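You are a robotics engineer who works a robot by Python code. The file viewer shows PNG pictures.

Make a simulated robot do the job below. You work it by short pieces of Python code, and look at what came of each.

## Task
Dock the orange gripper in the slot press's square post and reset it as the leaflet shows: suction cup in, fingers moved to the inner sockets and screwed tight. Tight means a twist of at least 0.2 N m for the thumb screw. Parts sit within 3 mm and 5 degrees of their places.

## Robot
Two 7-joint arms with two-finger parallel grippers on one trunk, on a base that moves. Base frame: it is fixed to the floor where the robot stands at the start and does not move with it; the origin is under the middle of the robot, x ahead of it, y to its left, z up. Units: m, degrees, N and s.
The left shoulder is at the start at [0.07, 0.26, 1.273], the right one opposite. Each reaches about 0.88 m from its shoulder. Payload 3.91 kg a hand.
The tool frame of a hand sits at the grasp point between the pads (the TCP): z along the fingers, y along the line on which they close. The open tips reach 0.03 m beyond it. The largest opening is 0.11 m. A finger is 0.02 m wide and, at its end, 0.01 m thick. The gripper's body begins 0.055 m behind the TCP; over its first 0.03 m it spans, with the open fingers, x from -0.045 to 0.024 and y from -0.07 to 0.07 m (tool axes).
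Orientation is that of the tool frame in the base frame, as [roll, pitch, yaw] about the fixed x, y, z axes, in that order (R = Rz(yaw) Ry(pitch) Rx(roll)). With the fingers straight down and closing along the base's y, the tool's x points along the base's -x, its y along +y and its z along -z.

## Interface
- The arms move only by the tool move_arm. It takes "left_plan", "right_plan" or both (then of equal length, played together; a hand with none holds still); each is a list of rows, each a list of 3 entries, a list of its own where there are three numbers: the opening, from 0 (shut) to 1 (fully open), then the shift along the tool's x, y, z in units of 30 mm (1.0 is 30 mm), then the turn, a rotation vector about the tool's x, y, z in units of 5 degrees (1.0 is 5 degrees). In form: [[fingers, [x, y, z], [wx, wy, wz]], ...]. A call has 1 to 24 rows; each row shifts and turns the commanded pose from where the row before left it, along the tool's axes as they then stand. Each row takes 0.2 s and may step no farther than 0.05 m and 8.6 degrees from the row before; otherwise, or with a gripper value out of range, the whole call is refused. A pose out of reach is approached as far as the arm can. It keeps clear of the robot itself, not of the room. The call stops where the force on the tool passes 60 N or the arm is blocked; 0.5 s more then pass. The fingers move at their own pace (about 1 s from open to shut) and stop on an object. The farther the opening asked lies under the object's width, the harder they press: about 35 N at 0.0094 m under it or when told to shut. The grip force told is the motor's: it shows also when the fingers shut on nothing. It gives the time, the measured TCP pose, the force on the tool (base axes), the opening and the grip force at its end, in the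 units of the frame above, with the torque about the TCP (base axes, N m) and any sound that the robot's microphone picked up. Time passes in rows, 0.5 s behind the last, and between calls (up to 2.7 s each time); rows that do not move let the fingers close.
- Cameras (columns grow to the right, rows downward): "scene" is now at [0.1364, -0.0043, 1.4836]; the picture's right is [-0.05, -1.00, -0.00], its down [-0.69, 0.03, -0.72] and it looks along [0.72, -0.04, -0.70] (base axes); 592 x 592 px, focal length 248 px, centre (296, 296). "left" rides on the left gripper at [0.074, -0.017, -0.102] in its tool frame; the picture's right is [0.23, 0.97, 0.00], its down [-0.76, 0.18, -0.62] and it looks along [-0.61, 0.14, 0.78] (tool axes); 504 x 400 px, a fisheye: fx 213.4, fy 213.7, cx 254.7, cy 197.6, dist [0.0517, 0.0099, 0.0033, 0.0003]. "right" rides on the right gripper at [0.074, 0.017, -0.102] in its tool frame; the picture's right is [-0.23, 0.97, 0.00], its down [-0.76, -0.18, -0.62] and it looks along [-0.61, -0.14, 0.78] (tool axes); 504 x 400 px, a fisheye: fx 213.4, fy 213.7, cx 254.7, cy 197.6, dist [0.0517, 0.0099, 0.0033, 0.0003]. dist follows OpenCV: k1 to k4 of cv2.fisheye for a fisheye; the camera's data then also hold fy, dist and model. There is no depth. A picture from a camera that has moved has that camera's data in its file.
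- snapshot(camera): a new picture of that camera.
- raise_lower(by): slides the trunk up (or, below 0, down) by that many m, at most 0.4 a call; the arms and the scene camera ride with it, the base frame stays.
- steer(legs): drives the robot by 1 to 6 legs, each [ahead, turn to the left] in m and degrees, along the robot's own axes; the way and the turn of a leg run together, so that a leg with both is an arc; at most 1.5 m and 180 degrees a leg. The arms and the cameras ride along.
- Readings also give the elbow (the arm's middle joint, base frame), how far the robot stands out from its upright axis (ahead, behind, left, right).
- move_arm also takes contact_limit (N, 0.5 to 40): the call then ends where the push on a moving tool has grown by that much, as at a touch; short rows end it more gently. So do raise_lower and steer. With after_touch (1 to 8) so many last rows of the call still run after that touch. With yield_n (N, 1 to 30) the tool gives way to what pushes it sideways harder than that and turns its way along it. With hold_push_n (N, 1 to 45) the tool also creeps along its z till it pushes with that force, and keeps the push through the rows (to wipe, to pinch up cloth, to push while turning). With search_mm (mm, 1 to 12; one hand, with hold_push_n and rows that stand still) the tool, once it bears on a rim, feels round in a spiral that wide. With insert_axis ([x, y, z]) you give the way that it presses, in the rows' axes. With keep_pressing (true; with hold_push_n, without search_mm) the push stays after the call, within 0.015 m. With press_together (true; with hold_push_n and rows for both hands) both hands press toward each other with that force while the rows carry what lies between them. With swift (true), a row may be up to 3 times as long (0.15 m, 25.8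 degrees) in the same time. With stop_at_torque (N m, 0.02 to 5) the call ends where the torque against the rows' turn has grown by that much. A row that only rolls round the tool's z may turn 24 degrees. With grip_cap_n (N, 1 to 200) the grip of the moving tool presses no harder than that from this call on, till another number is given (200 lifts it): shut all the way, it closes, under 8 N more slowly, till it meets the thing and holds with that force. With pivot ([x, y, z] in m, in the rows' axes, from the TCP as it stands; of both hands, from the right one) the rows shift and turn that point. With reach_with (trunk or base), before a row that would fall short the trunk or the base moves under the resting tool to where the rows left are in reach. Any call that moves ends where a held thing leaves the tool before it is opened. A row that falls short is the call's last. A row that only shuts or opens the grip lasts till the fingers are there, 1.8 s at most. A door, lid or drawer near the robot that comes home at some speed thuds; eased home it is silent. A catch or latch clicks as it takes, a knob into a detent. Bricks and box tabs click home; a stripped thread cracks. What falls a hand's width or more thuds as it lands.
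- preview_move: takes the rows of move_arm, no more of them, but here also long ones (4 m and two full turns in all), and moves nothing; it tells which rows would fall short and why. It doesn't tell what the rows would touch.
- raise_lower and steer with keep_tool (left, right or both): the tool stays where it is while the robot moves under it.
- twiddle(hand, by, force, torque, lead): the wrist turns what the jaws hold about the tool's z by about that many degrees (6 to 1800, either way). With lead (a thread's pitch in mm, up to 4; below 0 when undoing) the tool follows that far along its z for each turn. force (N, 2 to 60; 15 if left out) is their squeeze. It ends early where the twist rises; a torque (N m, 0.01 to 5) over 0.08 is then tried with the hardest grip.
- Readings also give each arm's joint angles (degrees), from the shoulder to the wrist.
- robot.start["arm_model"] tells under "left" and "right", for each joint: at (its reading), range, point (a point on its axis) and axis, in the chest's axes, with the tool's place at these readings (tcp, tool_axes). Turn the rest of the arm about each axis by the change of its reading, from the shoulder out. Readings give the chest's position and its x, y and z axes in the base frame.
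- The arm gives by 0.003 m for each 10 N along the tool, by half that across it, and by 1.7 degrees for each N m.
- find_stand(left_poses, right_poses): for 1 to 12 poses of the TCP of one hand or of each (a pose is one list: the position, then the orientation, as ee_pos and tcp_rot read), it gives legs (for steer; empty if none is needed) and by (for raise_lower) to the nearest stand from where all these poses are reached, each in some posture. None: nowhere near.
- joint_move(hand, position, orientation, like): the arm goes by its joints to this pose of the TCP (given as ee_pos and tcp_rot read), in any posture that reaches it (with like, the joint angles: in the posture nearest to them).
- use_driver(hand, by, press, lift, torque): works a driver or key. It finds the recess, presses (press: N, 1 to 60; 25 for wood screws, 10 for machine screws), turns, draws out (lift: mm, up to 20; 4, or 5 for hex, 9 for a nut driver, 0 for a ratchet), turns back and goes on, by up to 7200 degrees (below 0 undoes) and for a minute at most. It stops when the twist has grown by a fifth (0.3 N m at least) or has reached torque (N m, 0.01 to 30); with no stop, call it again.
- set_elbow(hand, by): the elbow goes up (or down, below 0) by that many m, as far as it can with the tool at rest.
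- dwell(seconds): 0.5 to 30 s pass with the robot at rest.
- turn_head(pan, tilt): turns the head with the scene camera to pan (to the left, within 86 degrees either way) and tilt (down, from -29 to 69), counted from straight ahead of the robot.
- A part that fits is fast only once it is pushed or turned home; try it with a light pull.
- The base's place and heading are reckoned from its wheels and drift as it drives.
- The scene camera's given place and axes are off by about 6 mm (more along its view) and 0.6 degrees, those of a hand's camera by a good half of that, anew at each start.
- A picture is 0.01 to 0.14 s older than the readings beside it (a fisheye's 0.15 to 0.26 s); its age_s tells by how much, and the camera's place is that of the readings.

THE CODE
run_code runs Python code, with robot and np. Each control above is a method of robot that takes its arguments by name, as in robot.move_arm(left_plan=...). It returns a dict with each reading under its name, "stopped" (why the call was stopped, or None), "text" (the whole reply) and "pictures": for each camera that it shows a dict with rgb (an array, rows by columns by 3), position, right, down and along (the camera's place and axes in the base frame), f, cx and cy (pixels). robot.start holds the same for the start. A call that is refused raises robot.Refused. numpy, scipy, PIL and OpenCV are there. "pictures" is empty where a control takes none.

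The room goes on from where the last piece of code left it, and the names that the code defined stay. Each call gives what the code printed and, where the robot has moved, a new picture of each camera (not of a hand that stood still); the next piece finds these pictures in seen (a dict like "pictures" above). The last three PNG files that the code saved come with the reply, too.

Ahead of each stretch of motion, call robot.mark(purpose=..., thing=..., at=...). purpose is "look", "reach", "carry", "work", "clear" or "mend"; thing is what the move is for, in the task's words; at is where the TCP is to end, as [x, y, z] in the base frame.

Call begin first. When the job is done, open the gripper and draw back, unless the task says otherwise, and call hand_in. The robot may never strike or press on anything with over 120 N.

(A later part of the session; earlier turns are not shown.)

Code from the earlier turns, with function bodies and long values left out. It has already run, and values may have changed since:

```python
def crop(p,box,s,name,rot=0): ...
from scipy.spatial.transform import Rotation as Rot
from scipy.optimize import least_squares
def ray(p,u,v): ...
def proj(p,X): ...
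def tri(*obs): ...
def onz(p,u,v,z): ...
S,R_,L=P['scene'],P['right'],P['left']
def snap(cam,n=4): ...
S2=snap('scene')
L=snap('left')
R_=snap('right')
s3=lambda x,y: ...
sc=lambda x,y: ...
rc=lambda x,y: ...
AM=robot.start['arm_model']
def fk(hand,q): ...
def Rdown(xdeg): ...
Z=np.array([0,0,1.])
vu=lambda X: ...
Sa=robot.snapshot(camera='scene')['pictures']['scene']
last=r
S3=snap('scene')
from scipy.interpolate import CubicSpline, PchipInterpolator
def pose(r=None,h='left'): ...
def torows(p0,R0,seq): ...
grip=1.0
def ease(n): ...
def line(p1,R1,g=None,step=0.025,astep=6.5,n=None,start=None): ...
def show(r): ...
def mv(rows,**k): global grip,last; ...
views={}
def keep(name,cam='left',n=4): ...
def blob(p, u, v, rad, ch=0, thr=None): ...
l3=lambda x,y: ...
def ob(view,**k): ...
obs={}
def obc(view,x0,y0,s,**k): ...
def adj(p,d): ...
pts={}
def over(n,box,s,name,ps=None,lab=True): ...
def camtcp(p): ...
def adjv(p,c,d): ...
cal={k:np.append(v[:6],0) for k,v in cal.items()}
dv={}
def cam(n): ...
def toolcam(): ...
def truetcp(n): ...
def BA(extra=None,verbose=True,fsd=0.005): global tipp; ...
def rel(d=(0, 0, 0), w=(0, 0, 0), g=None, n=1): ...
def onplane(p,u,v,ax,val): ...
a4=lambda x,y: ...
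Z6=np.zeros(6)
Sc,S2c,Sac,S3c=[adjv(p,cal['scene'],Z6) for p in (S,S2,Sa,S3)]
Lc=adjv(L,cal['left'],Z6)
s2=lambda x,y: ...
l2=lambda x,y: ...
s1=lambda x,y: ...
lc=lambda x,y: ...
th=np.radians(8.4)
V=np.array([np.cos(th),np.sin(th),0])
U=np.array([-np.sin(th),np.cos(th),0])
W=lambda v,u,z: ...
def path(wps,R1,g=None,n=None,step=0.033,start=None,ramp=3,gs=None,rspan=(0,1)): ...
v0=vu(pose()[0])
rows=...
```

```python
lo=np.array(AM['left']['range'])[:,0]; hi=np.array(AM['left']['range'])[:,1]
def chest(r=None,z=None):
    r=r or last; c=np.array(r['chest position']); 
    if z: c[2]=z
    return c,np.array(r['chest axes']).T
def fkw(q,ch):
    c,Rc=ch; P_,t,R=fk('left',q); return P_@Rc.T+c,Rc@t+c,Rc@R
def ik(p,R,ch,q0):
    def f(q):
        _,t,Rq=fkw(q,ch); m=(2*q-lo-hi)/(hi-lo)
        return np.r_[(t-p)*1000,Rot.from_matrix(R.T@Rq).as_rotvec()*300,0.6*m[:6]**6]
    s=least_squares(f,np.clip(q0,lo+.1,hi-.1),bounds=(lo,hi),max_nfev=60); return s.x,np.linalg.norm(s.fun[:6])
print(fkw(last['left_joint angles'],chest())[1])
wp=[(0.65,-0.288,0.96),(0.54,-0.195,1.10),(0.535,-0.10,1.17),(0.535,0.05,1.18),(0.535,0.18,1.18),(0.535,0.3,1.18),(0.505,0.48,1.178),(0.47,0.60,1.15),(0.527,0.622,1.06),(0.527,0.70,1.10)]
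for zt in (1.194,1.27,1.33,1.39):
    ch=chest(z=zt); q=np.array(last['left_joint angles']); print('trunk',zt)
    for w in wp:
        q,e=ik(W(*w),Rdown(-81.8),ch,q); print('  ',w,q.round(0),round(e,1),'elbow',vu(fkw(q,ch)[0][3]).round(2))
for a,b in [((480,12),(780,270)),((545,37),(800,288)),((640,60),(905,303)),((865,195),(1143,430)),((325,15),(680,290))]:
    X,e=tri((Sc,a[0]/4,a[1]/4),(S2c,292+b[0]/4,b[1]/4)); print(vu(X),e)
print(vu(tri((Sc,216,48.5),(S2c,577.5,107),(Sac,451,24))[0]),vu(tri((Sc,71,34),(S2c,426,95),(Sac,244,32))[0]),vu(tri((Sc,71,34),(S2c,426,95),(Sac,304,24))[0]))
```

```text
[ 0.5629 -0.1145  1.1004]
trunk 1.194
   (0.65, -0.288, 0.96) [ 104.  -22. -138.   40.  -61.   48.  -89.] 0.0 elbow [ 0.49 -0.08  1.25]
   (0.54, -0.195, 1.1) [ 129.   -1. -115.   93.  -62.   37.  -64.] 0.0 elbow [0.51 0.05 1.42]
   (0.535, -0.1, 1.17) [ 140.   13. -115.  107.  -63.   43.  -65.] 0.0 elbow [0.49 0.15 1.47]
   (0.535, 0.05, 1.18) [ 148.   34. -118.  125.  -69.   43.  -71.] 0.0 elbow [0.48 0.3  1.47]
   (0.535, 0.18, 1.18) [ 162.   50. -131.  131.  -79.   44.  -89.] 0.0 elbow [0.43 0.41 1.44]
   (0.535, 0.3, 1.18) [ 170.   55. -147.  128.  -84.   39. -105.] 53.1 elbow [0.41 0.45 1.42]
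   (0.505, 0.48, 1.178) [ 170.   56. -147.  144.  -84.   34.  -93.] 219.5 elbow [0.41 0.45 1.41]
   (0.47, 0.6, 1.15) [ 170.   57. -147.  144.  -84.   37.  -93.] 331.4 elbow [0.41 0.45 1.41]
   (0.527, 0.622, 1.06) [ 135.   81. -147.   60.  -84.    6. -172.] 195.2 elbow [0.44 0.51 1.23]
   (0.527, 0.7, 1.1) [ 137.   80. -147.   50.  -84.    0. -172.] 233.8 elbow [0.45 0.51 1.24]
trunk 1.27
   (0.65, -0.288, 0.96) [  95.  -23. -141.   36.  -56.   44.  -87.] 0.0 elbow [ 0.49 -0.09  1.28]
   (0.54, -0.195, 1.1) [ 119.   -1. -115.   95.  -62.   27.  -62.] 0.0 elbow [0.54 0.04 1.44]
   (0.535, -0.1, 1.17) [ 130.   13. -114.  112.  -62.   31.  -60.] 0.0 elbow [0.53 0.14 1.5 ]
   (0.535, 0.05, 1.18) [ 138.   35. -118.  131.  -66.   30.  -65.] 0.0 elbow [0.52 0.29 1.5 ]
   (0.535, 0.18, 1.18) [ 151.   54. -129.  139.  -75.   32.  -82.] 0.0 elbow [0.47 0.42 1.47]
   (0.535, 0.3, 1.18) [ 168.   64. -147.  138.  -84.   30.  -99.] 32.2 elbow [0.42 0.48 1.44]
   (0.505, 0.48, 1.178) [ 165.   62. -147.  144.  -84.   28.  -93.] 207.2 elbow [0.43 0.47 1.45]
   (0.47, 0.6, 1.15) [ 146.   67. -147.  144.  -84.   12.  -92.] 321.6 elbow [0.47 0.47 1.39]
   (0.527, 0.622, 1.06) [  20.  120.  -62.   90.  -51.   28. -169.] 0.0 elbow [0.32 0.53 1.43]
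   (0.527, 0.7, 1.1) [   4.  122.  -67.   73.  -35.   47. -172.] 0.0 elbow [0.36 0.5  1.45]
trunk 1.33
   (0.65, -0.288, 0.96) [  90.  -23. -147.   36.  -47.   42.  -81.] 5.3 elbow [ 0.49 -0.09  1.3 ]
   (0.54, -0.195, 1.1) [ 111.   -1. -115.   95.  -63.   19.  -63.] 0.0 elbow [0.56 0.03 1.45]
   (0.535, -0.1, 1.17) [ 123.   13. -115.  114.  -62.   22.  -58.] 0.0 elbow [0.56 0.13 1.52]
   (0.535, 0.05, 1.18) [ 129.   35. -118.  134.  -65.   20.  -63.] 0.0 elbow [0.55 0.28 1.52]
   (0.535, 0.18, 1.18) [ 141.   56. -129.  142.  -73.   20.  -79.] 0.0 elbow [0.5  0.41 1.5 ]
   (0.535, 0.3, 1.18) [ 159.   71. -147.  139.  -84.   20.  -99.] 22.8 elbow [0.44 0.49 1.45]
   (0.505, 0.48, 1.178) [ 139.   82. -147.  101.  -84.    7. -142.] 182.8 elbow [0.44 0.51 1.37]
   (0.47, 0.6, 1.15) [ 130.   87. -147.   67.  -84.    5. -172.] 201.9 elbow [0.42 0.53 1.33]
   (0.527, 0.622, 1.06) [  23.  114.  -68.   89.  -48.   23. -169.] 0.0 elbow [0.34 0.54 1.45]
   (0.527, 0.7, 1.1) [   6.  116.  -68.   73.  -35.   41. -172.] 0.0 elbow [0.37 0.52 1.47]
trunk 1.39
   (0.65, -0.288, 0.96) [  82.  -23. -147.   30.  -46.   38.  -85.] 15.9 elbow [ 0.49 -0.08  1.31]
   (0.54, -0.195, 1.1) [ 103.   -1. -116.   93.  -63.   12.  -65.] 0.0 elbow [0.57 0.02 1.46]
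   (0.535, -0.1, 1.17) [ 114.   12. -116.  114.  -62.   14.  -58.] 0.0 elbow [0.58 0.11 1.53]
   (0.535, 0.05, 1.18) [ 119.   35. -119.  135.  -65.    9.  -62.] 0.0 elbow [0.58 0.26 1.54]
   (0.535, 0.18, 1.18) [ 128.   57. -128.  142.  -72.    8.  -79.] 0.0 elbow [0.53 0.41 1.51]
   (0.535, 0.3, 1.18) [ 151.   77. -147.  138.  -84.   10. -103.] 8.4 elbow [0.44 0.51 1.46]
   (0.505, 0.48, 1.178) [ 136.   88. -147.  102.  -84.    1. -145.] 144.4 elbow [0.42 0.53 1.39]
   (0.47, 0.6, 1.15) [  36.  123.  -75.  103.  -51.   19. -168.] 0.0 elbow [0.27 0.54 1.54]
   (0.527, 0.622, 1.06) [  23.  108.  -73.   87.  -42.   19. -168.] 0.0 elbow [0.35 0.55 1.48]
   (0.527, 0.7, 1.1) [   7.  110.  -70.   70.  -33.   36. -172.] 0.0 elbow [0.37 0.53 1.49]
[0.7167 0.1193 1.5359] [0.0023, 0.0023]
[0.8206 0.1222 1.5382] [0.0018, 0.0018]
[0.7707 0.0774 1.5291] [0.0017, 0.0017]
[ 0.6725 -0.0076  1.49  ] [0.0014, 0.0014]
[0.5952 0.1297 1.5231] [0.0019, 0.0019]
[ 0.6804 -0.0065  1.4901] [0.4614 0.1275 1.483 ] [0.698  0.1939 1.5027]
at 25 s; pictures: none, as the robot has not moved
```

```python
def chestH(h,z): return np.array([0.078,-0.01,z]),Rot.from_euler('z',h,degrees=True).as_matrix()
wp=[(0.44,0.30,1.16),(0.45,0.45,1.16),(0.47,0.60,1.15),(0.527,0.622,1.05),(0.527,0.545,1.10),(0.527,0.70,1.12),(0.527,0.71,1.07)]
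for zt in (1.194,1.27):
  for h in (15,22,30):
    ch=chestH(h,zt); q=np.array([140,13,-115,107,-63,43,-100.]); print('trunk',zt,'head',h)
    for w in wp:
        q,e=ik(W(*w),Rdown(-81.8),ch,q); print('  ',w,q.round(0),round(e,1),'elbow',vu(fkw(q,ch)[0][3]).round(2))
```

```text
trunk 1.194 head 15
   (0.44, 0.3, 1.16) [ 148.   39. -122.  127.  -70.   39. -105.] 0.0 elbow [0.27 0.48 1.45]
   (0.45, 0.45, 1.16) [ 156.   48. -142.  112.  -80.   37. -139.] 0.0 elbow [0.21 0.53 1.43]
   (0.47, 0.6, 1.15) [ 148.   54. -147.   85.  -84.   29. -169.] 31.5 elbow [0.23 0.56 1.38]
   (0.527, 0.622, 1.05) [ 131.   51. -147.   73.  -75.   29. -172.] 7.5 elbow [0.29 0.55 1.34]
   (0.527, 0.545, 1.1) [ 138.   48. -143.   84.  -79.   31. -162.] 0.0 elbow [0.28 0.53 1.38]
   (0.527, 0.7, 1.12) [ 138.   52. -147.   71.  -79.   25. -172.] 73.5 elbow [0.26 0.55 1.36]
   (0.527, 0.71, 1.07) [ 132.   54. -147.   69.  -74.   24. -172.] 68.1 elbow [0.27 0.56 1.33]
trunk 1.194 head 22
   (0.44, 0.3, 1.16) [ 144.   31. -120.  120.  -68.   39. -109.] 0.0 elbow [0.25 0.46 1.46]
   (0.45, 0.45, 1.16) [ 147.   40. -136.  106.  -75.   38. -140.] 0.0 elbow [0.21 0.51 1.44]
   (0.47, 0.6, 1.15) [ 141.   42. -147.   78.  -80.   38. -172.] 8.1 elbow [0.23 0.53 1.41]
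   (0.527, 0.622, 1.05) [ 124.   38. -147.   66.  -69.   37. -172.] 5.1 elbow [0.29 0.53 1.35]
   (0.527, 0.545, 1.1) [ 130.   37. -139.   77.  -76.   35. -163.] 0.0 elbow [0.28 0.51 1.38]
   (0.527, 0.7, 1.12) [ 131.   41. -147.   64.  -71.   33. -172.] 69.2 elbow [0.26 0.54 1.37]
   (0.527, 0.71, 1.07) [ 125.   43. -147.   63.  -67.   32. -172.] 62.6 elbow [0.27 0.54 1.34]
trunk 1.194 head 30
   (0.44, 0.3, 1.16) [ 140.   21. -118.  112.  -65.   40. -114.] 0.0 elbow [0.23 0.44 1.46]
   (0.45, 0.45, 1.16) [ 140.   29. -132.   98.  -72.   40. -143.] 0.0 elbow [0.2  0.49 1.44]
   (0.47, 0.6, 1.15) [ 134.   29. -147.   70.  -73.   45. -172.] 9.2 elbow [0.23 0.5  1.41]
   (0.527, 0.622, 1.05) [ 118.   25. -147.   56.  -65.   44. -172.] 9.4 elbow [0.29 0.5  1.34]
   (0.527, 0.545, 1.1) [ 124.   23. -138.   65.  -75.   41. -168.] 0.0 elbow [0.28 0.48 1.37]
   (0.527, 0.7, 1.12) [ 124.   29. -147.   57.  -65.   41. -172.] 69.7 elbow [0.25 0.51 1.36]
   (0.527, 0.71, 1.07) [ 119.   30. -147.   54.  -61.   40. -172.] 63.0 elbow [0.26 0.52 1.33]
trunk 1.27 head 15
   (0.44, 0.3, 1.16) [ 137.   41. -121.  133.  -68.   27. -100.] 0.0 elbow [0.31 0.5  1.48]
   (0.45, 0.45, 1.16) [ 145.   55. -138.  118.  -78.   26. -134.] 0.0 elbow [0.23 0.56 1.45]
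   (0.47, 0.6, 1.15) [ 142.   58. -146.   87.  -83.   25. -169.] 0.0 elbow [0.23 0.57 1.42]
   (0.527, 0.622, 1.05) [ 120.   54. -141.   73.  -71.   24. -172.] 0.0 elbow [0.3  0.56 1.37]
   (0.527, 0.545, 1.1) [ 127.   53. -136.   88.  -76.   22. -158.] 0.0 elbow [0.29 0.56 1.4 ]
   (0.527, 0.7, 1.12) [ 129.   54. -147.   69.  -72.   24. -172.] 56.1 elbow [0.28 0.56 1.4 ]
   (0.527, 0.71, 1.07) [ 123.   55. -147.   67.  -66.   24. -172.] 52.7 elbow [0.29 0.57 1.37]
trunk 1.27 head 22
   (0.44, 0.3, 1.16) [ 133.   32. -119.  126.  -66.   27. -104.] 0.0 elbow [0.29 0.48 1.49]
   (0.45, 0.45, 1.16) [ 137.   45. -132.  111.  -73.   27. -135.] 0.0 elbow [0.23 0.54 1.46]
   (0.47, 0.6, 1.15) [ 132.   47. -140.   81.  -78.   29. -169.] 0.0 elbow [0.23 0.56 1.43]
   (0.527, 0.622, 1.05) [ 114.   41. -140.   65.  -67.   30. -172.] 0.0 elbow [0.3  0.54 1.37]
   (0.527, 0.545, 1.1) [ 121.   41. -132.   80.  -74.   26. -160.] 0.0 elbow [0.29 0.54 1.41]
   (0.527, 0.7, 1.12) [ 123.   42. -147.   62.  -65.   32. -172.] 50.7 elbow [0.28 0.55 1.4 ]
   (0.527, 0.71, 1.07) [ 116.   43. -147.   59.  -61.   32. -172.] 46.5 elbow [0.29 0.55 1.37]
trunk 1.27 head 30
   (0.44, 0.3, 1.16) [ 130.   22. -117.  117.  -64.   28. -109.] 0.0 elbow [0.27 0.46 1.49]
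   (0.45, 0.45, 1.16) [ 131.   34. -128.  103.  -70.   29. -138.] 0.0 elbow [0.22 0.52 1.47]
   (0.47, 0.6, 1.15) [ 125.   34. -137.   72.  -75.   34. -172.] 0.0 elbow [0.23 0.53 1.44]
   (0.527, 0.622, 1.05) [ 110.   26. -144.   53.  -61.   40. -172.] 0.0 elbow [0.3  0.51 1.36]
   (0.527, 0.545, 1.1) [ 116.   28. -131.   69.  -72.   31. -164.] 0.0 elbow [0.29 0.51 1.4 ]
   (0.527, 0.7, 1.12) [ 117.   30. -147.   54.  -60.   40. -172.] 51.7 elbow [0.27 0.52 1.4 ]
   (0.527, 0.71, 1.07) [ 111.   30. -147.   51.  -56.   39. -172.] 47.9 elbow [0.28 0.53 1.36]
at 25 s; pictures: none, as the robot has not moved
```

```python
def ikm(p,R,ch,q0,wt=0.6):
    def f(q):
        _,t,Rq=fkw(q,ch); m=np.minimum(q-lo,hi-q)
        return np.r_[(t-p)*1000,Rot.from_matrix(R.T@Rq).as_rotvec()*300,2*np.exp(-m/10)]
    s=least_squares(f,np.clip(q0,lo+.1,hi-.1),bounds=(lo,hi),max_nfev=150); return s.x,np.linalg.norm(s.fun[:6])
for zt in (1.194,1.27,1.35,1.42):
  for h in (-13.5,5,15,25):
    ch=chestH(h,zt); out=[]
    for yaw,q7 in((-81.8,-150),(98.2,20)):
        q,e=ikm(W(0.527,0.622,1.08),Rdown(yaw),ch,np.array([115,50,-130,80,-70,20,q7])); out.append((q.round(0),round(e,1)))
    print(zt,h,*out[0],*out[1])
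```

```text
1.194 -13.5 [   0.  137.  -66.   92.  -23.   45. -157.] 0.0 [ 17. 128. -53.  87. -60.  38.   6.] 0.0
1.194 5 [ 143.   66. -147.   78.  -84.   18. -172.] 48.9 [ 141.   66. -147.   73.  -84.   20.    2.] 46.1
1.194 15 [ 134.   50. -147.   74.  -78.   30. -172.] 14.4 [ 131.   49. -144.   67.  -82.   31.    1.] 0.1
1.194 25 [ 125.   33. -147.   63.  -69.   41. -172.] 13.1 [ 120.   31. -142.   52.  -79.   41.   -4.] 0.1
1.27 -13.5 [  -7.  131.  -69.   94.  -11.   37. -151.] 0.0 [ 19. 122. -60.  90. -53.  30.  10.] 0.0
1.27 5 [ 140.   71. -147.   82.  -84.   14. -172.] 12.9 [ 139.   71. -147.   78.  -84.   16.    3.] 0.2
1.27 15 [ 125.   52. -145.   73.  -71.   27. -172.] 0.2 [ 122.   54. -137.   71.  -77.   24.    5.] 0.0
1.27 25 [ 117.   34. -145.   62.  -65.   37. -172.] 0.2 [ 113.   36. -135.   58.  -73.   32.    2.] 0.0
1.35 -13.5 [ -21.  125.  -68.   93.    3.   29. -144.] 0.0 [ 19. 115. -67.  90. -45.  24.  13.] 0.0
1.35 5 [ 128.   73. -147.   80.  -72.   14. -172.] 3.7 [ 121.   75. -135.   78.  -77.   11.    5.] 0.0
1.35 15 [ 114.   55. -140.   73.  -64.   22. -170.] 0.1 [ 110.   57. -131.   71.  -70.   18.    7.] 0.0
1.35 25 [ 108.   36. -142.   61.  -59.   31. -169.] 0.1 [ 103.   38. -130.   58.  -68.   26.    4.] 0.0
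1.42 -13.5 [ -32.  117.  -61.   89.    6.   24. -143.] 0.0 [ 26. 107. -75.  86. -43.  18.  11.] 0.0
1.42 5 [ 111.   72. -140.   77.  -62.   13. -172.] 0.1 [ 102.   75. -125.   75.  -68.    9.    5.] 0.0
1.42 15 [ 104.   54. -139.   70.  -56.   20. -168.] 0.1 [  98.   56. -125.   67.  -65.   15.    6.] 0.0
1.42 25 [  99.   35. -141.   58.  -53.   29. -168.] 0.1 [  94.   37. -125.   53.  -64.   22.    3.] 0.0
at 25 s; pictures: none, as the robot has not moved
```

```python
robot.mark(purpose="carry",thing="orange gripper",at=[0.431,0.692,1.055])
rows=path([[0.474,0.017,1.105]],Rdown(-82),step=0.028)
print(robot.preview_move(left_plan=rows)['text'])
r=mv(rows); keep('B2'); print(blob(views['B2'],251,178,12))
e=np.array(r['left_elbow']); print('elbow',vu(e),np.hypot(e[0]-0.078,e[1]+0.01))
if r['stopped'] is None and e[2]<1.445:
    last=robot.steer(legs=[[0,37]]); show(last)
    keep('B3'); print(blob(views['B3'],251,178,12)); print('elbow',vu(last['left_elbow']),vu(last['right_elbow']),vu(last['right_ee_pos']))
```

```text
len 0.159 rows 8 max step 0.0318
every row is in reach
t 27.0 stop None | pos [0.4719, 0.0181, 1.1074] rot [-179.6, -0.1, -81.9] F [0.6, -0.2, -7.6] T [0.02, -0.01, 0.01] w 0.0356 gf 35.3
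   q [128.9, 19.8, -99.1, 129.5, -69.2, 30.6, -45.9] elbow [0.5106, 0.2567, 1.42] chest [0.0784, -0.0093, 1.1931]
   >> left joints allow a turn about the tool's z of: [120.0, -210.0]
(np.float64(250.40415434737577), np.float64(178.2836293101825))
elbow [0.5426 0.1794 1.42  ] 0.5082043388244536
t 29.8 stop None | pos [0.3793, 0.2475, 1.105] rot [-179.7, 0.2, -45.3] F [0.8, -0.3, -6.8] T [0.0, 0.03, 0.0] w 0.0356 gf 35.2
   q [128.9, 19.8, -99.1, 129.3, -69.3, 30.6, -46.0] elbow [0.2649, 0.4627, 1.4173] chest [0.0769, -0.0094, 1.1936]
(np.float64(250.67532784598217), np.float64(178.729736328125))
elbow [0.3297 0.419  1.4173] [ 0.5037 -0.3443  1.4147] [ 0.4541 -0.1021  1.1227]
at 30 s; pictures: scene, right, left
```

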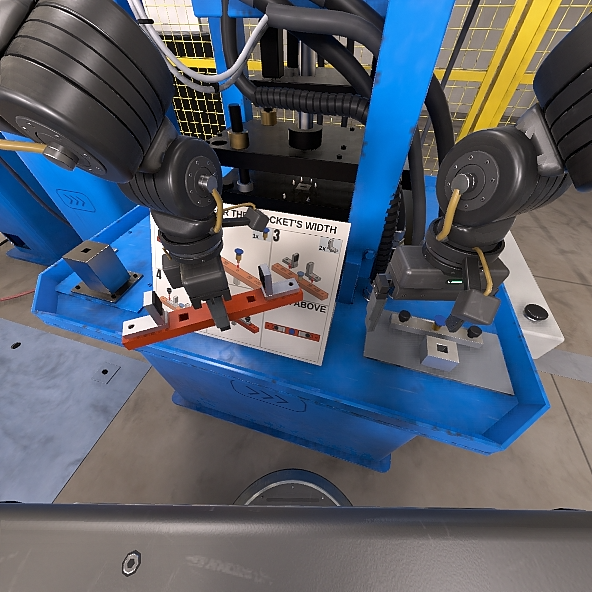

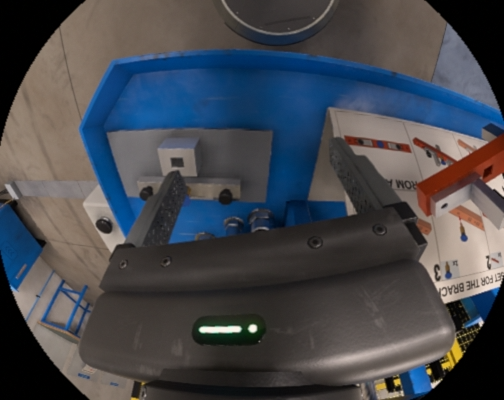

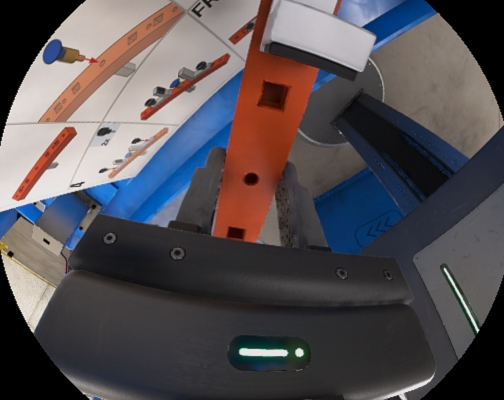

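```python
keep('SB3','scene');keep('RB3','right')
last=robot.raise_lower(by=0.08); show(last)
keep('B4');keep('SB4','scene')
over('SB3',(110,0,310,150),5,'a.png',{});over('SB4',(30,240,180,370),8,'b.png',{});over('SB3',(20,200,170,330),8,'c.png',{})
```

```text
t 31.3 stop None | pos [0.3801, 0.2476, 1.1851] rot [-179.7, 0.2, -45.3] F [0.1, -0.6, -7.4] T [-0.02, 0.0, -0.01] w 0.0356 gf 34.7
   q [128.9, 19.7, -99.2, 129.4, -69.2, 30.5, -45.9] elbow [0.2693, 0.4638, 1.499] chest [0.0785, -0.0073, 1.273]
at 31 s; pictures: scene, right, left, a.png, b.png, c.png
```

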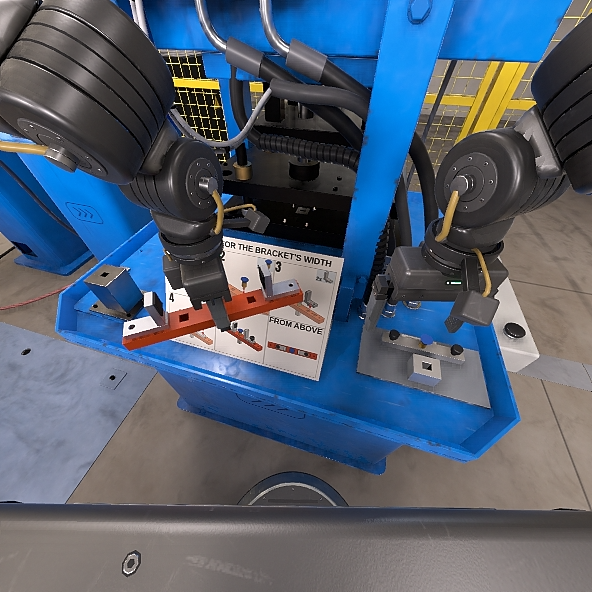

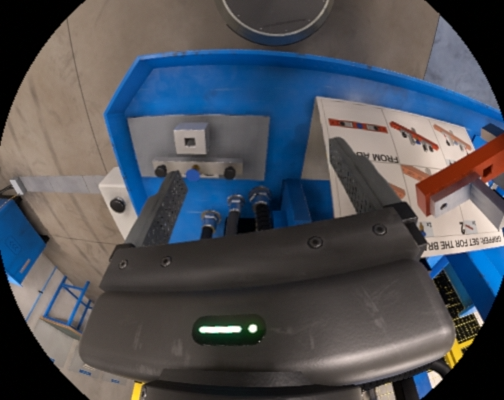

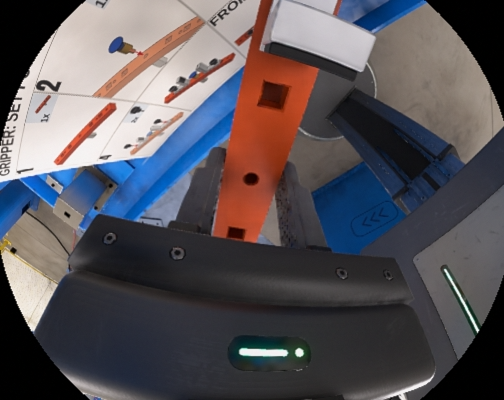

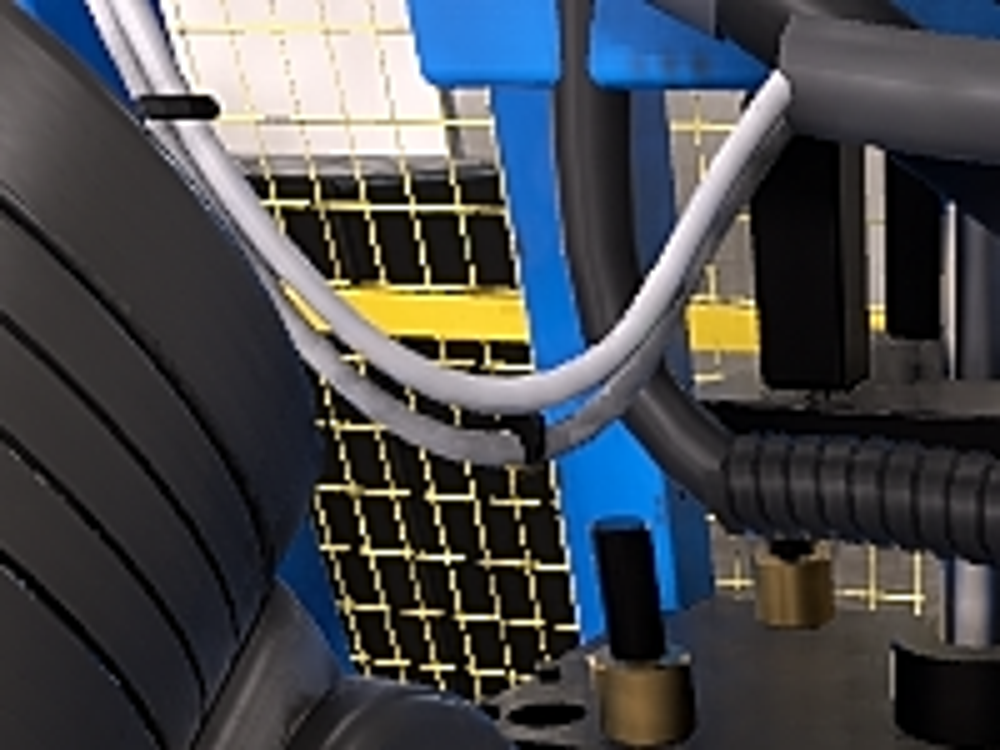

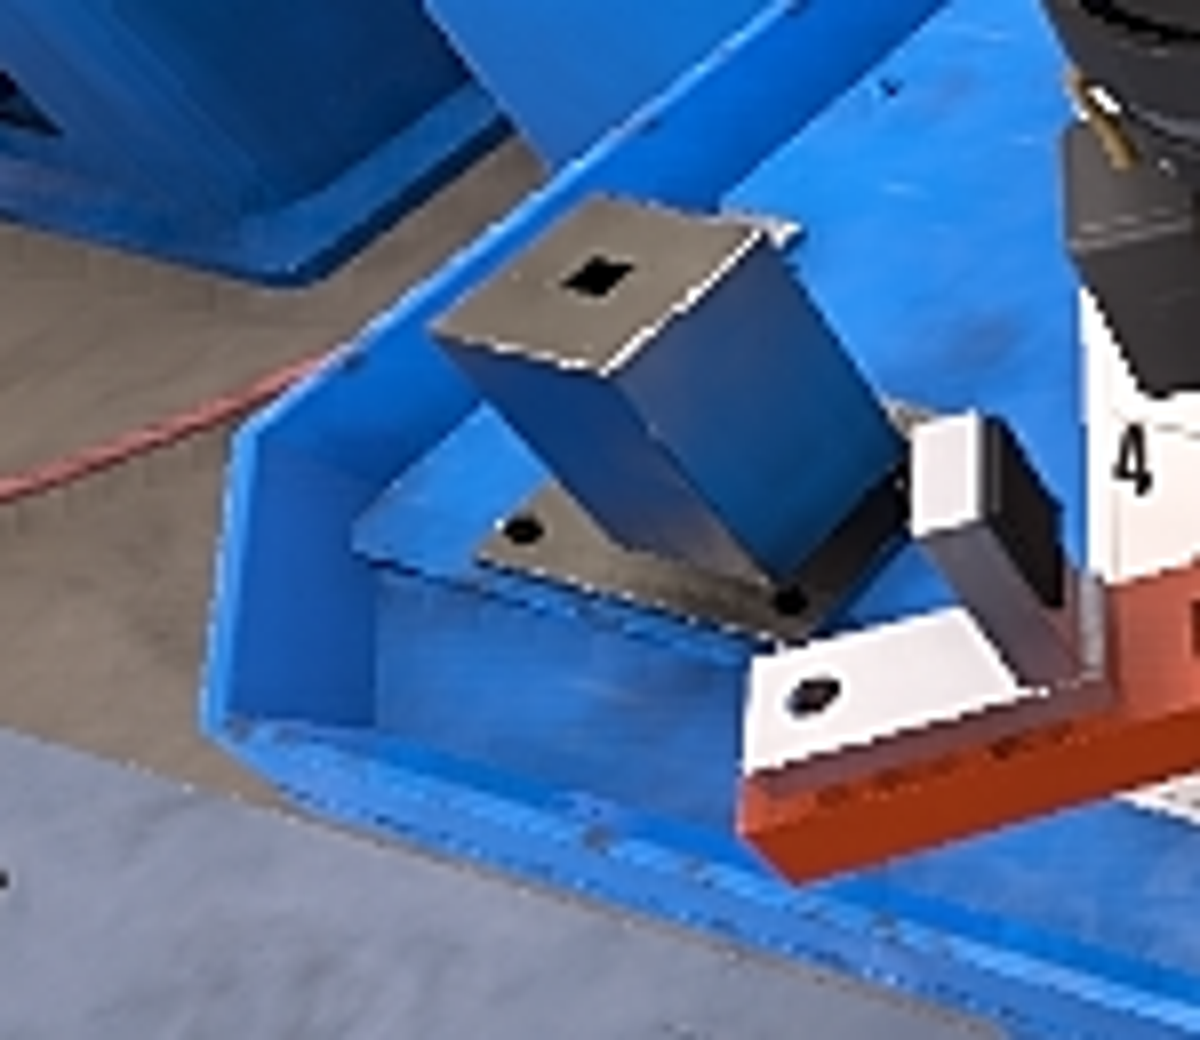

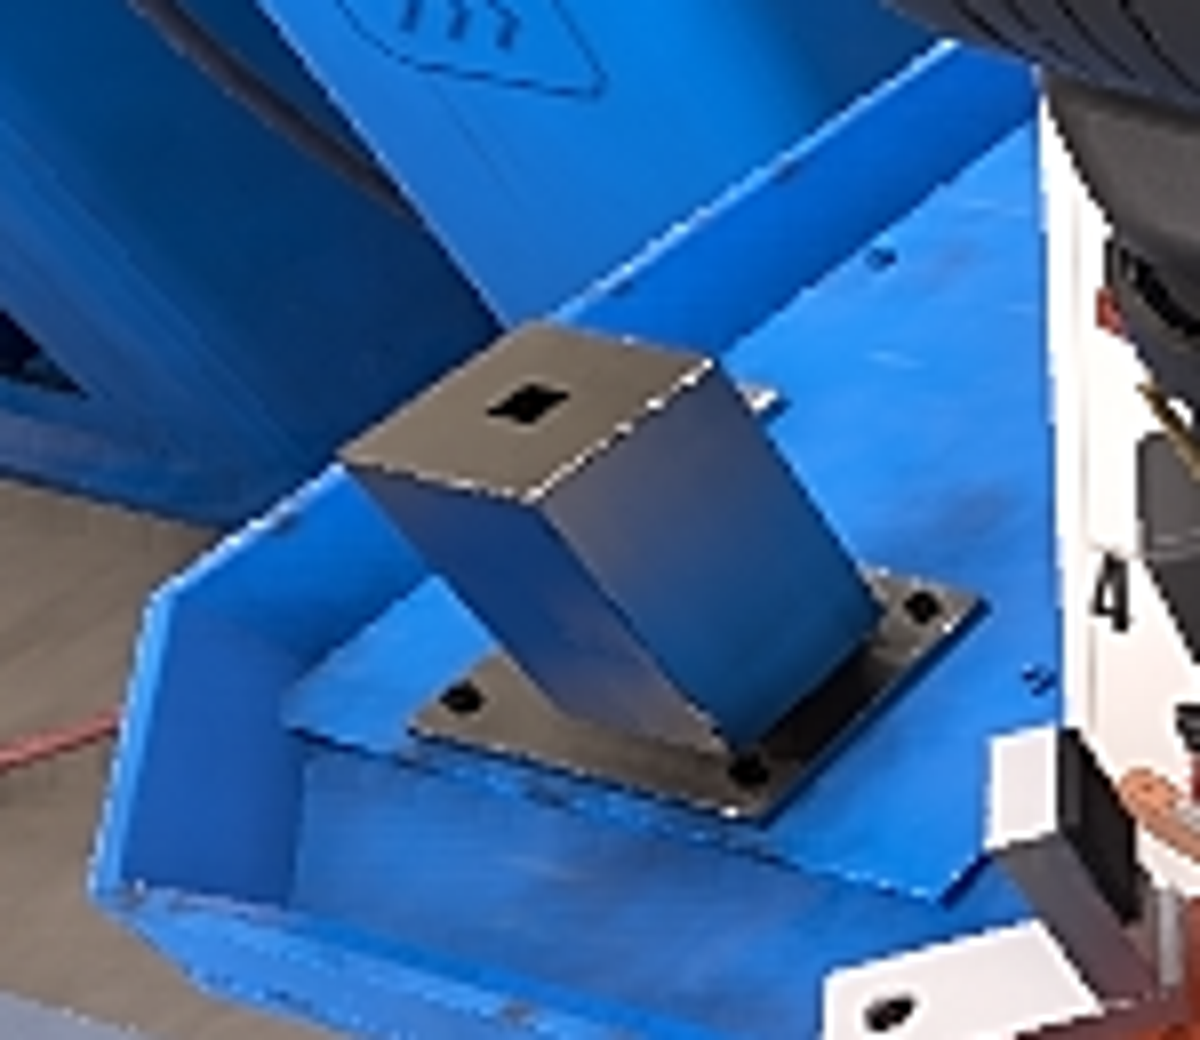

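```python
obc('SB4',30,240,8,p=(597,276),pNL=(428,330),pNR=(604,376),pFR=(764,230),pFL=(597,194),bNL=(522,529),bNR=(790,602),qNL=(473,558))
obc('SB3',20,200,8,p=(528,404),pNL=(338,457),pNR=(531,501),pFR=(714,359),pFL=(532,320),bNL=(461,697),bNR=(747,770),bFR=(921,605),qNL=(405,729),qFR=(983,595))
over('B4',(35,160,125,240),12,'a.png',{});over('B3',(20,185,110,265),12,'b.png',{})
print(tri((cam('SB3'),*obs['SB3','p']),(cam('SB4'),*obs['SB4','p']),(cam('B4'),67,214),(cam('B3'),46,241)))
print('tie',vu(tri((cam('SB3'),145,21),(Sac,203,116))[0]))
```

```text
(array([0.4425, 0.6933, 1.0202]), [0.0013, 0.0008, 0.0006, 0.0022])
tie [0.4563 0.2037 1.3974]
at 31 s; pictures: a.png, b.png
```

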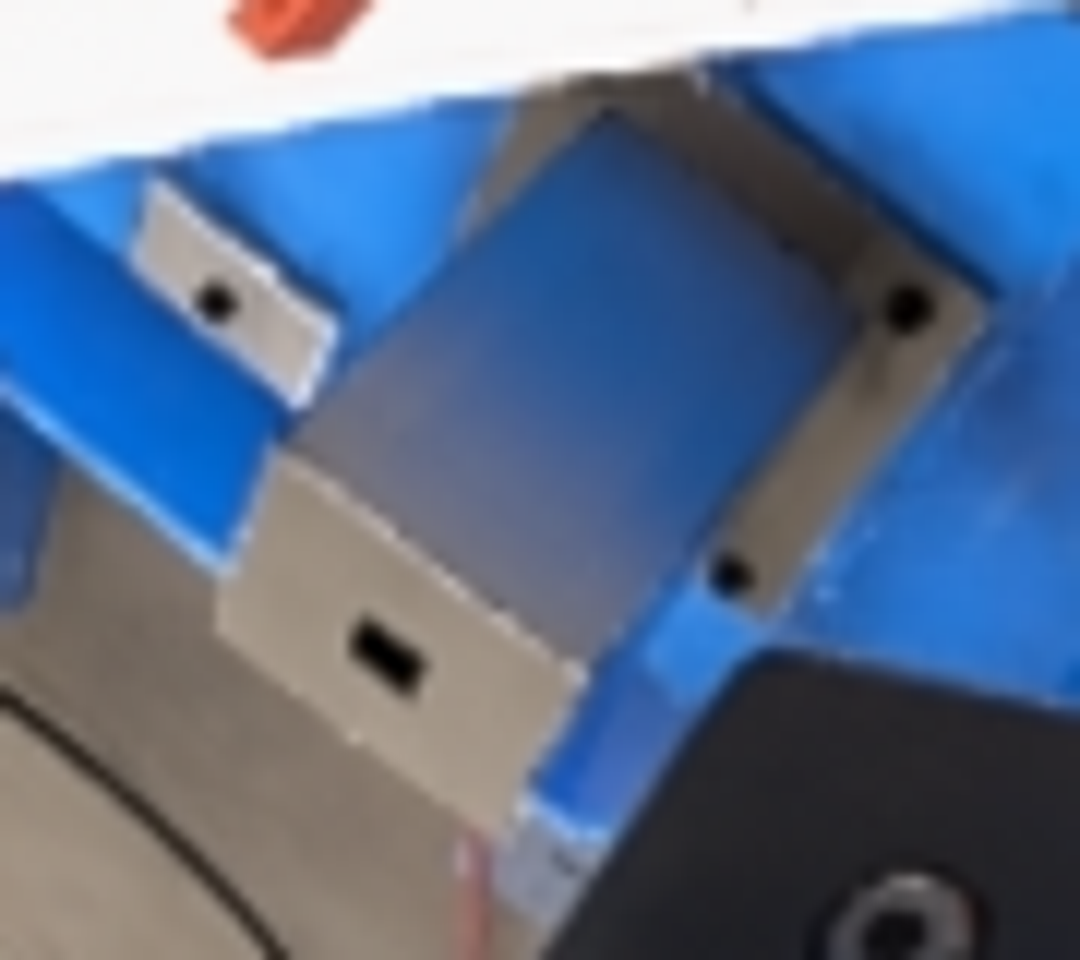

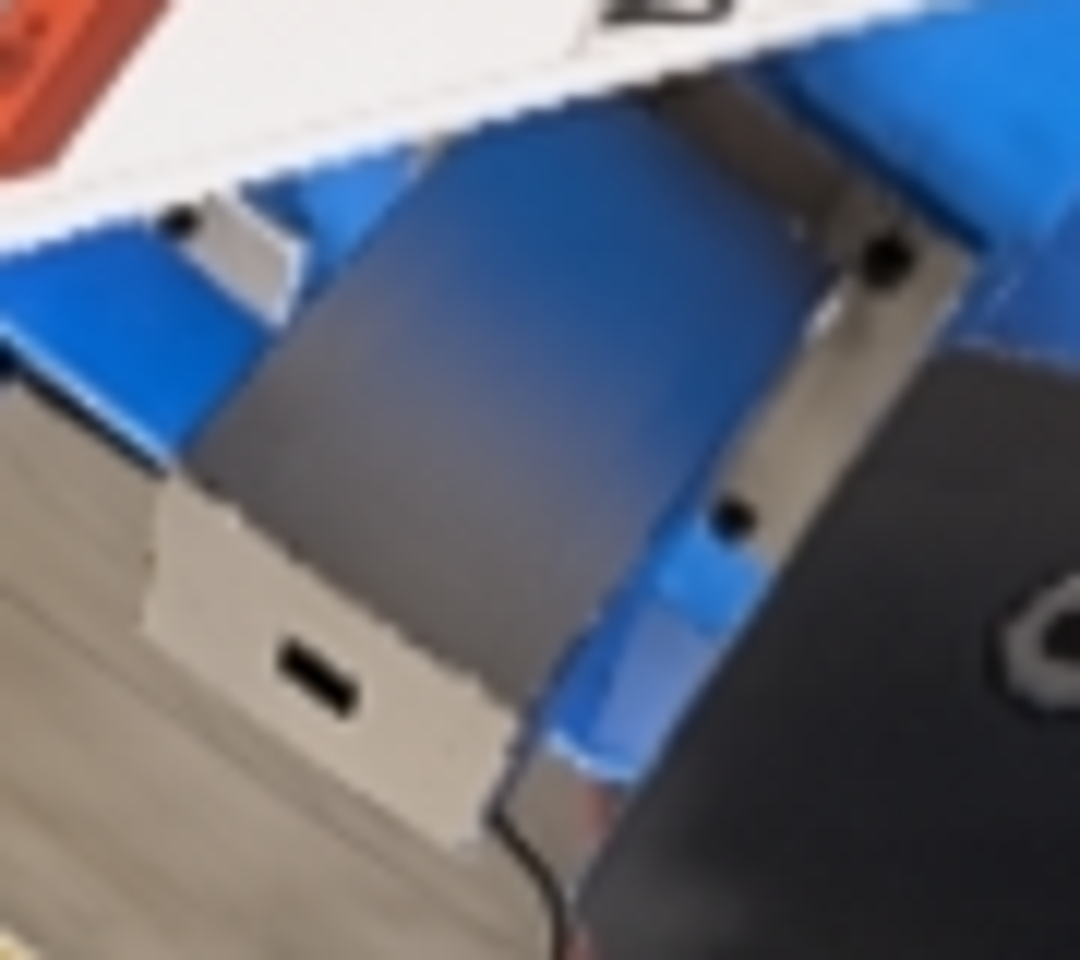

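```python
obc('B4',35,160,12,p=(387,655),pFR=(278,447),pFL=(215,627),pNR=(587,673),bNR=(908,307),bNL=(731,574))
obc('B3',20,185,12,p=(317,679),pFR=(175,470),pFL=(143,628),pNR=(522,718),bNR=(885,259),bNL=(732,518))
rows=path([W(0.425,0.36,1.18),W(0.445,0.52,1.15),W(0.472,0.607,1.115)],Rdown(98.4),n=24,ramp=2)
pv=robot.preview_move(left_plan=rows)['text']; print(pv)
if pv.startswith('every'):
    r=mv(rows); keep('C1'); keep('SC1','scene'); print(blob(views['C1'],251,178,12))
    BA(verbose=['p','pNL','pNR','pFR','pFL','bNL','bNR'])
    over('C1',(200,40,420,240),5.5,'a.png')
```

```text
len 0.433 rows 24 max step 0.0197
every row is in reach
t 37.2 stop None | pos [0.379, 0.6698, 1.1147] rot [180.0, 0.0, 98.1] F [0.1, 0.6, -7.1] T [-0.01, 0.0, 0.01] w 0.0356 gf 34.8
   q [125.9, 48.3, -135.9, 80.6, -76.5, 25.4, 11.2] elbow [0.1486, 0.5959, 1.4124] chest [0.0776, -0.0072, 1.2725]
   >> left joints allow a turn about the tool's z of: [180.0, -160.0]
(np.float64(249.8263190158113), np.float64(178.37566584932785))
cost 119.13035116404389 132 tip [-0.2924  0.5739 -0.9891]
left [ 2.9 -1.5  3.6 -5.   2.7  0.9  4.2] [0.5 1.2 1.8 3.1 3.1 3.  3.6]
scene [  4.9   2.3  -1.3  -0.5   2.  -13.4  -0.4] [2.8 3.1 5.1 5.2 4.7 3.5 8.2]
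  res A1 rkRn [-0.2 -1.4]
  res A1 bkRn [-0.1  0.9]
bNL [0.3937 0.7562 0.9128] [2.3 7.5 5.3]
bNR [0.4089 0.642  0.9122] [1.9 5.6 4.8]
p [0.4425 0.692  1.0214] [2.1 6.  3.8]
pFL [0.4722 0.7294 1.0209] [2.5 6.9 4. ]
pFR [0.4802 0.6587 1.0225] [2.2 5.8 3.8]
pNL [0.4039 0.7238 1.0185] [ 4.  12.6  7.7]
pNR [0.4127 0.6536 1.0193] [1.9 5.1 3.6]
at 37 s; pictures: scene, left, a.png
```

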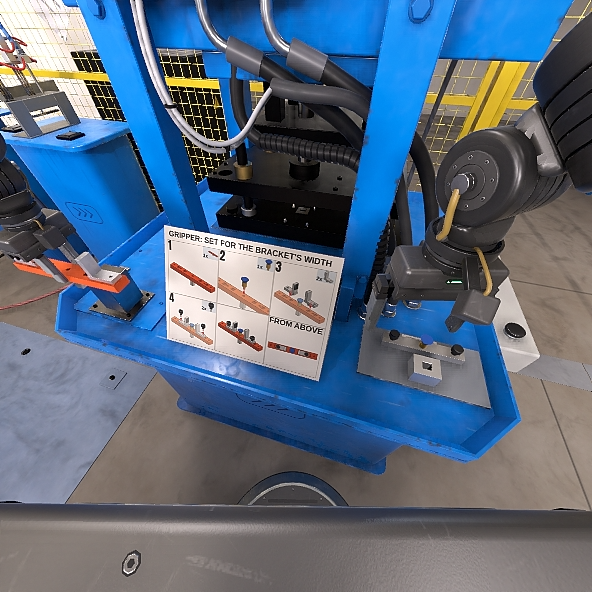

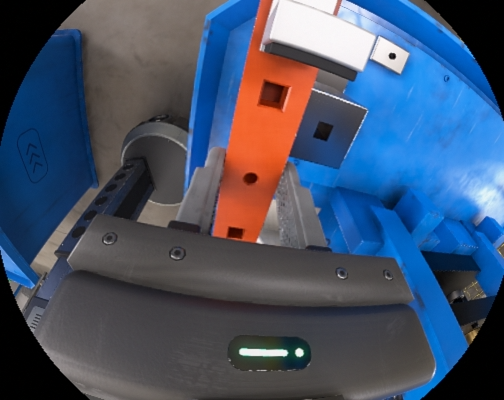

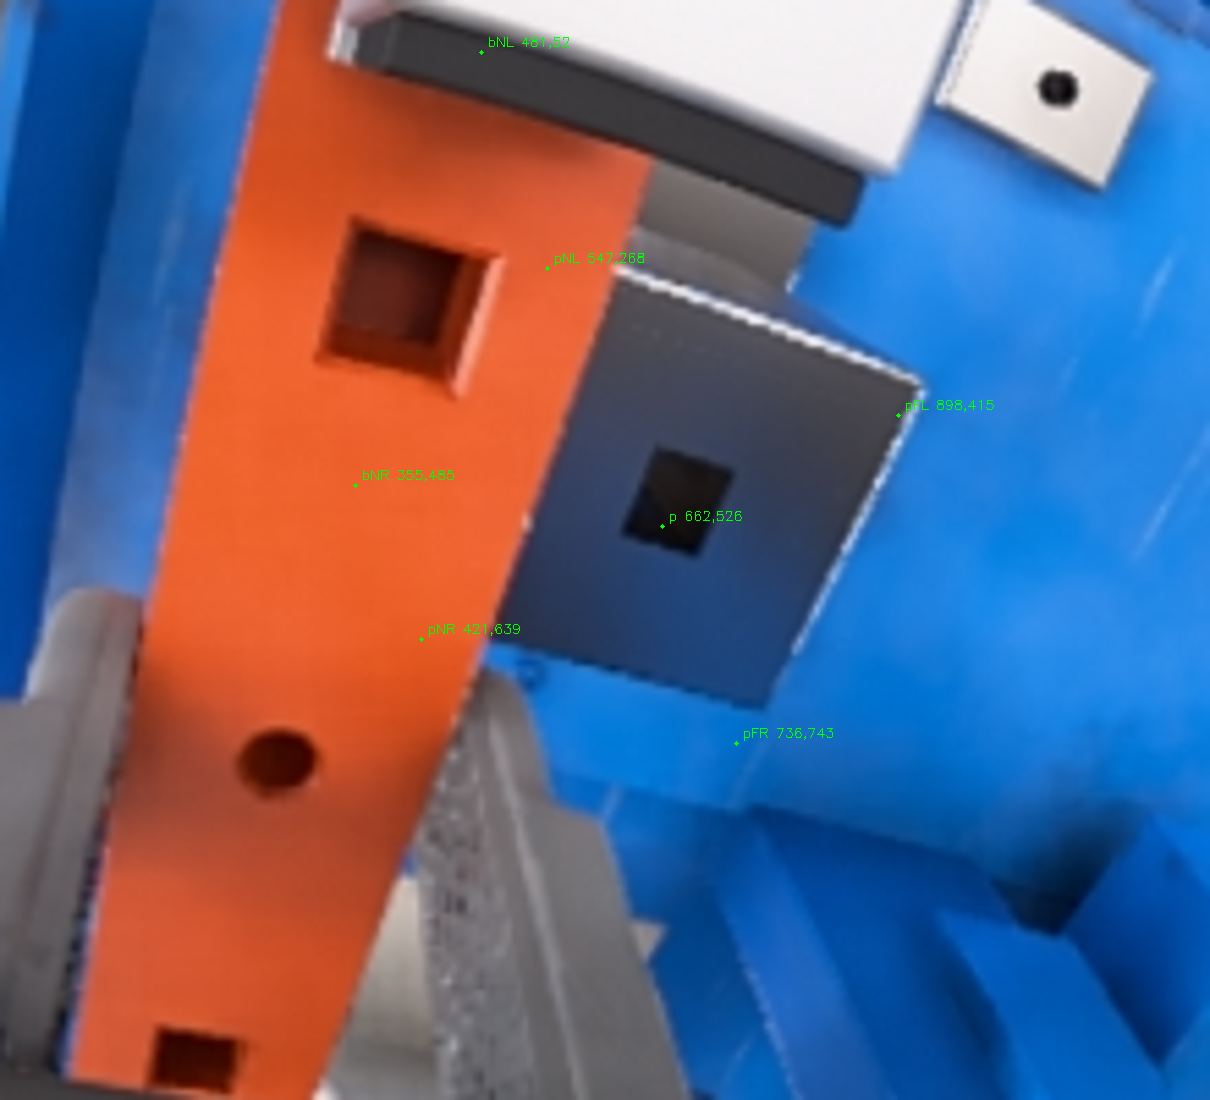

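```python
obc('C1',200,40,5.5,p=(678,501),pFL=(928,386),pFR=(765,712),tab=(1057,88))
obc('B4',35,160,12,tab=(215,302)); obc('B3',20,185,12,tab=(178,221))
BA(verbose=['p','pNL','pNR','pFR','pFL','bNL','bNR','tab'])
def px(x0,y0,s): return lambda x,y:(x0+x/s-.5,y0+y/s-.5)
c1=px(200,40,5.5); zp=pts['p'][2]
hq=[vu(onz(cam('C1'),*c1(*q),zp)) for q in [(660,444),(736,467),(697,558),(620,536),(928,386),(765,712),(615,265),(495,639)]]
print(np.array(hq)); print(dv['C1']*1000)
tc=toolcam()
for z in (0.014,0.015,0.016): print([onplane(tc,*c1(*q),2,z) for q in [(279,763),(275,10),(68,1070),(652,160),(318,1090),(408,303),(196,1063)]])
sb=px(215,220,8); t,R=truetcp('B1'); 
o,d=ray(cam('SB1'),*sb(590,522)); o=vu(o); d=vu(d); vv=vu(t)[0]-0.008; print('shank bottom',o+d*(vv-o[0])/d[0],vu(t))
over('SC1',(0,220,150,340),8,'a.png',{'c':truetcp('C1')[0]+np.array([0,0,-0.065])})
```

```text
cost 129.63207806846438 141 tip [-0.2418  0.6543 -1.0417]
left [ 3.  -1.6  3.4 -6.2  1.7  2.3  2.9] [0.4 1.2 1.8 2.9 2.4 2.5 3.5]
scene [  5.6   3.3  -1.9   1.5   1.  -11.9  -1.6] [2.6 3.1 5.1 5.  4.2 2.4 8.1]
  res A1 rkRn [-0.2 -1.4]
  res A1 bkRn [-0.1  0.9]
bNL [0.395  0.7625 0.9105] [1.4 3.4 3.4]
bNR [0.41   0.6466 0.9101] [1.2 2.7 3.2]
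p [0.4437 0.6969 1.0201] [1.1 1.1 2.4]
pFL [0.4749 0.7361 1.0194] [1.3 1.2 2.5]
pFR [0.4829 0.6657 1.0201] [1.1 1.1 2.3]
pNL [0.405  0.7288 1.0176] [ 3.7 11.8  7.4]
pNR [0.4139 0.6583 1.018 ] [1.1 2.2 2.6]
tab [0.5301 0.8206 0.9132] [1.8 2.1 3.1]
[[0.5333 0.6336 1.0201]
 [0.5483 0.6336 1.0201]
 [0.548  0.6151 1.0201]
 [0.5324 0.6153 1.0201]
 [0.5773 0.6589 1.0201]
 [0.5753 0.588  1.0201]
 [0.5154 0.6607 1.0201]
 [0.5167 0.5898 1.0201]]
[-0.229  -0.1522 -0.3168  0.1835 -0.1687 -2.6852]
[array([-0.    , -0.0003,  0.014 ]), array([ 0.0763, -0.0177,  0.014 ]), array([-0.0587, -0.0189,  0.014 ]), array([0.0724, 0.018 , 0.014 ]), array([-0.0544,  0.0174,  0.014 ]), array([0.0533, 0.0001, 0.014 ]), array([-0.0527, -0.0009,  0.014 ])]
[array([-0.0007, -0.0002,  0.015 ]), array([ 0.0763, -0.0177,  0.015 ]), array([-0.0599, -0.0189,  0.015 ]), array([0.0724, 0.0183, 0.015 ]), array([-0.0556,  0.0177,  0.015 ]), array([0.0531, 0.0003, 0.015 ]), array([-0.0538, -0.0008,  0.015 ])]
[array([-0.0014, -0.    ,  0.016 ]), array([ 0.0764, -0.0177,  0.016 ]), array([-0.0611, -0.0189,  0.016 ]), array([0.0724, 0.0186, 0.016 ]), array([-0.0567,  0.018 ,  0.016 ]), array([0.0529, 0.0004, 0.016 ]), array([-0.0549, -0.0007,  0.016 ])]
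shank bottom [ 0.5324 -0.1935  1.0345] [ 0.5404 -0.1961  1.1005]
at 37 s; pictures: a.png
```

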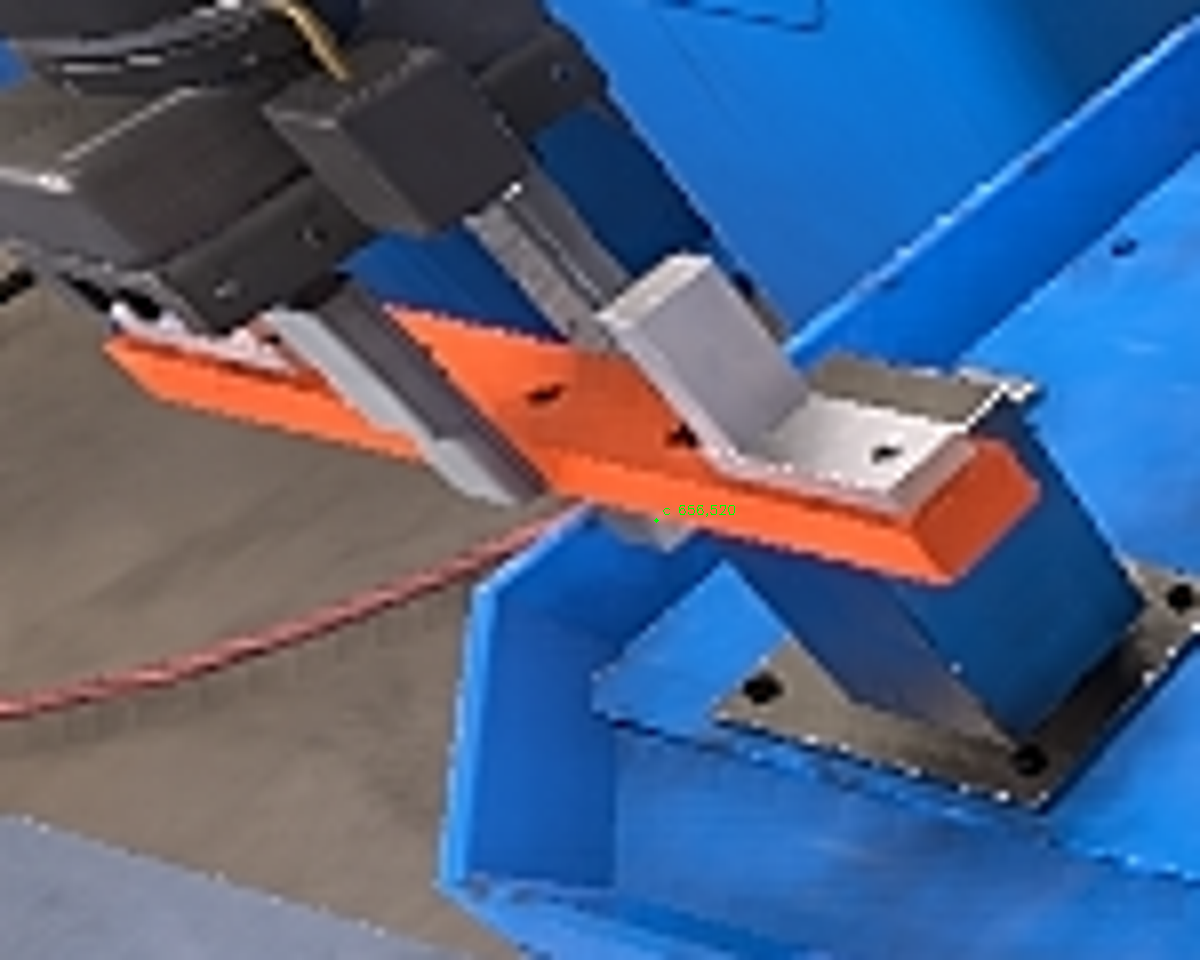

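```python
st=truetcp('C1'); print(st[0],Rot.from_matrix(st[1]).as_euler('xyz',degrees=True))
Rb=Rdown(97.15); tgt=pts['p']+np.array([0,0,0.077])-Rb@np.array([-0.0005,-0.0002,0])
robot.mark(purpose="carry",thing="orange gripper",at=[0.4437,0.697,1.055])
r=mv(path([tgt],Rb,start=st,step=0.022)); keep('C2'); keep('SC2','scene'); print(blob(views['C2'],251,178,12))
over('C2',(170,50,370,240),6,'a.png'); over('SC2',(20,220,170,340),8,'b.png',{})
```

```text
[0.3796 0.6699 1.1158] [179.9963  -0.0791  98.0161]
len 0.072 rows 6 max step 0.0181
t 38.8 stop None | pos [0.442, 0.6958, 1.0963] rot [179.6, 0.2, 97.8] F [0.4, 0.5, -7.0] T [0.03, 0.01, 0.0] w 0.0356 gf 35.0
   q [115.8, 36.7, -138.4, 57.3, -73.1, 34.4, 1.8] elbow [0.2317, 0.5686, 1.3869] chest [0.0778, -0.0073, 1.2725]
   >> left joints allow a turn about the tool's z of: [180.0, -170.0]
(np.float64(249.60718639522128), np.float64(178.44359787069772))
at 39 s; pictures: scene, left, a.png, b.png
```

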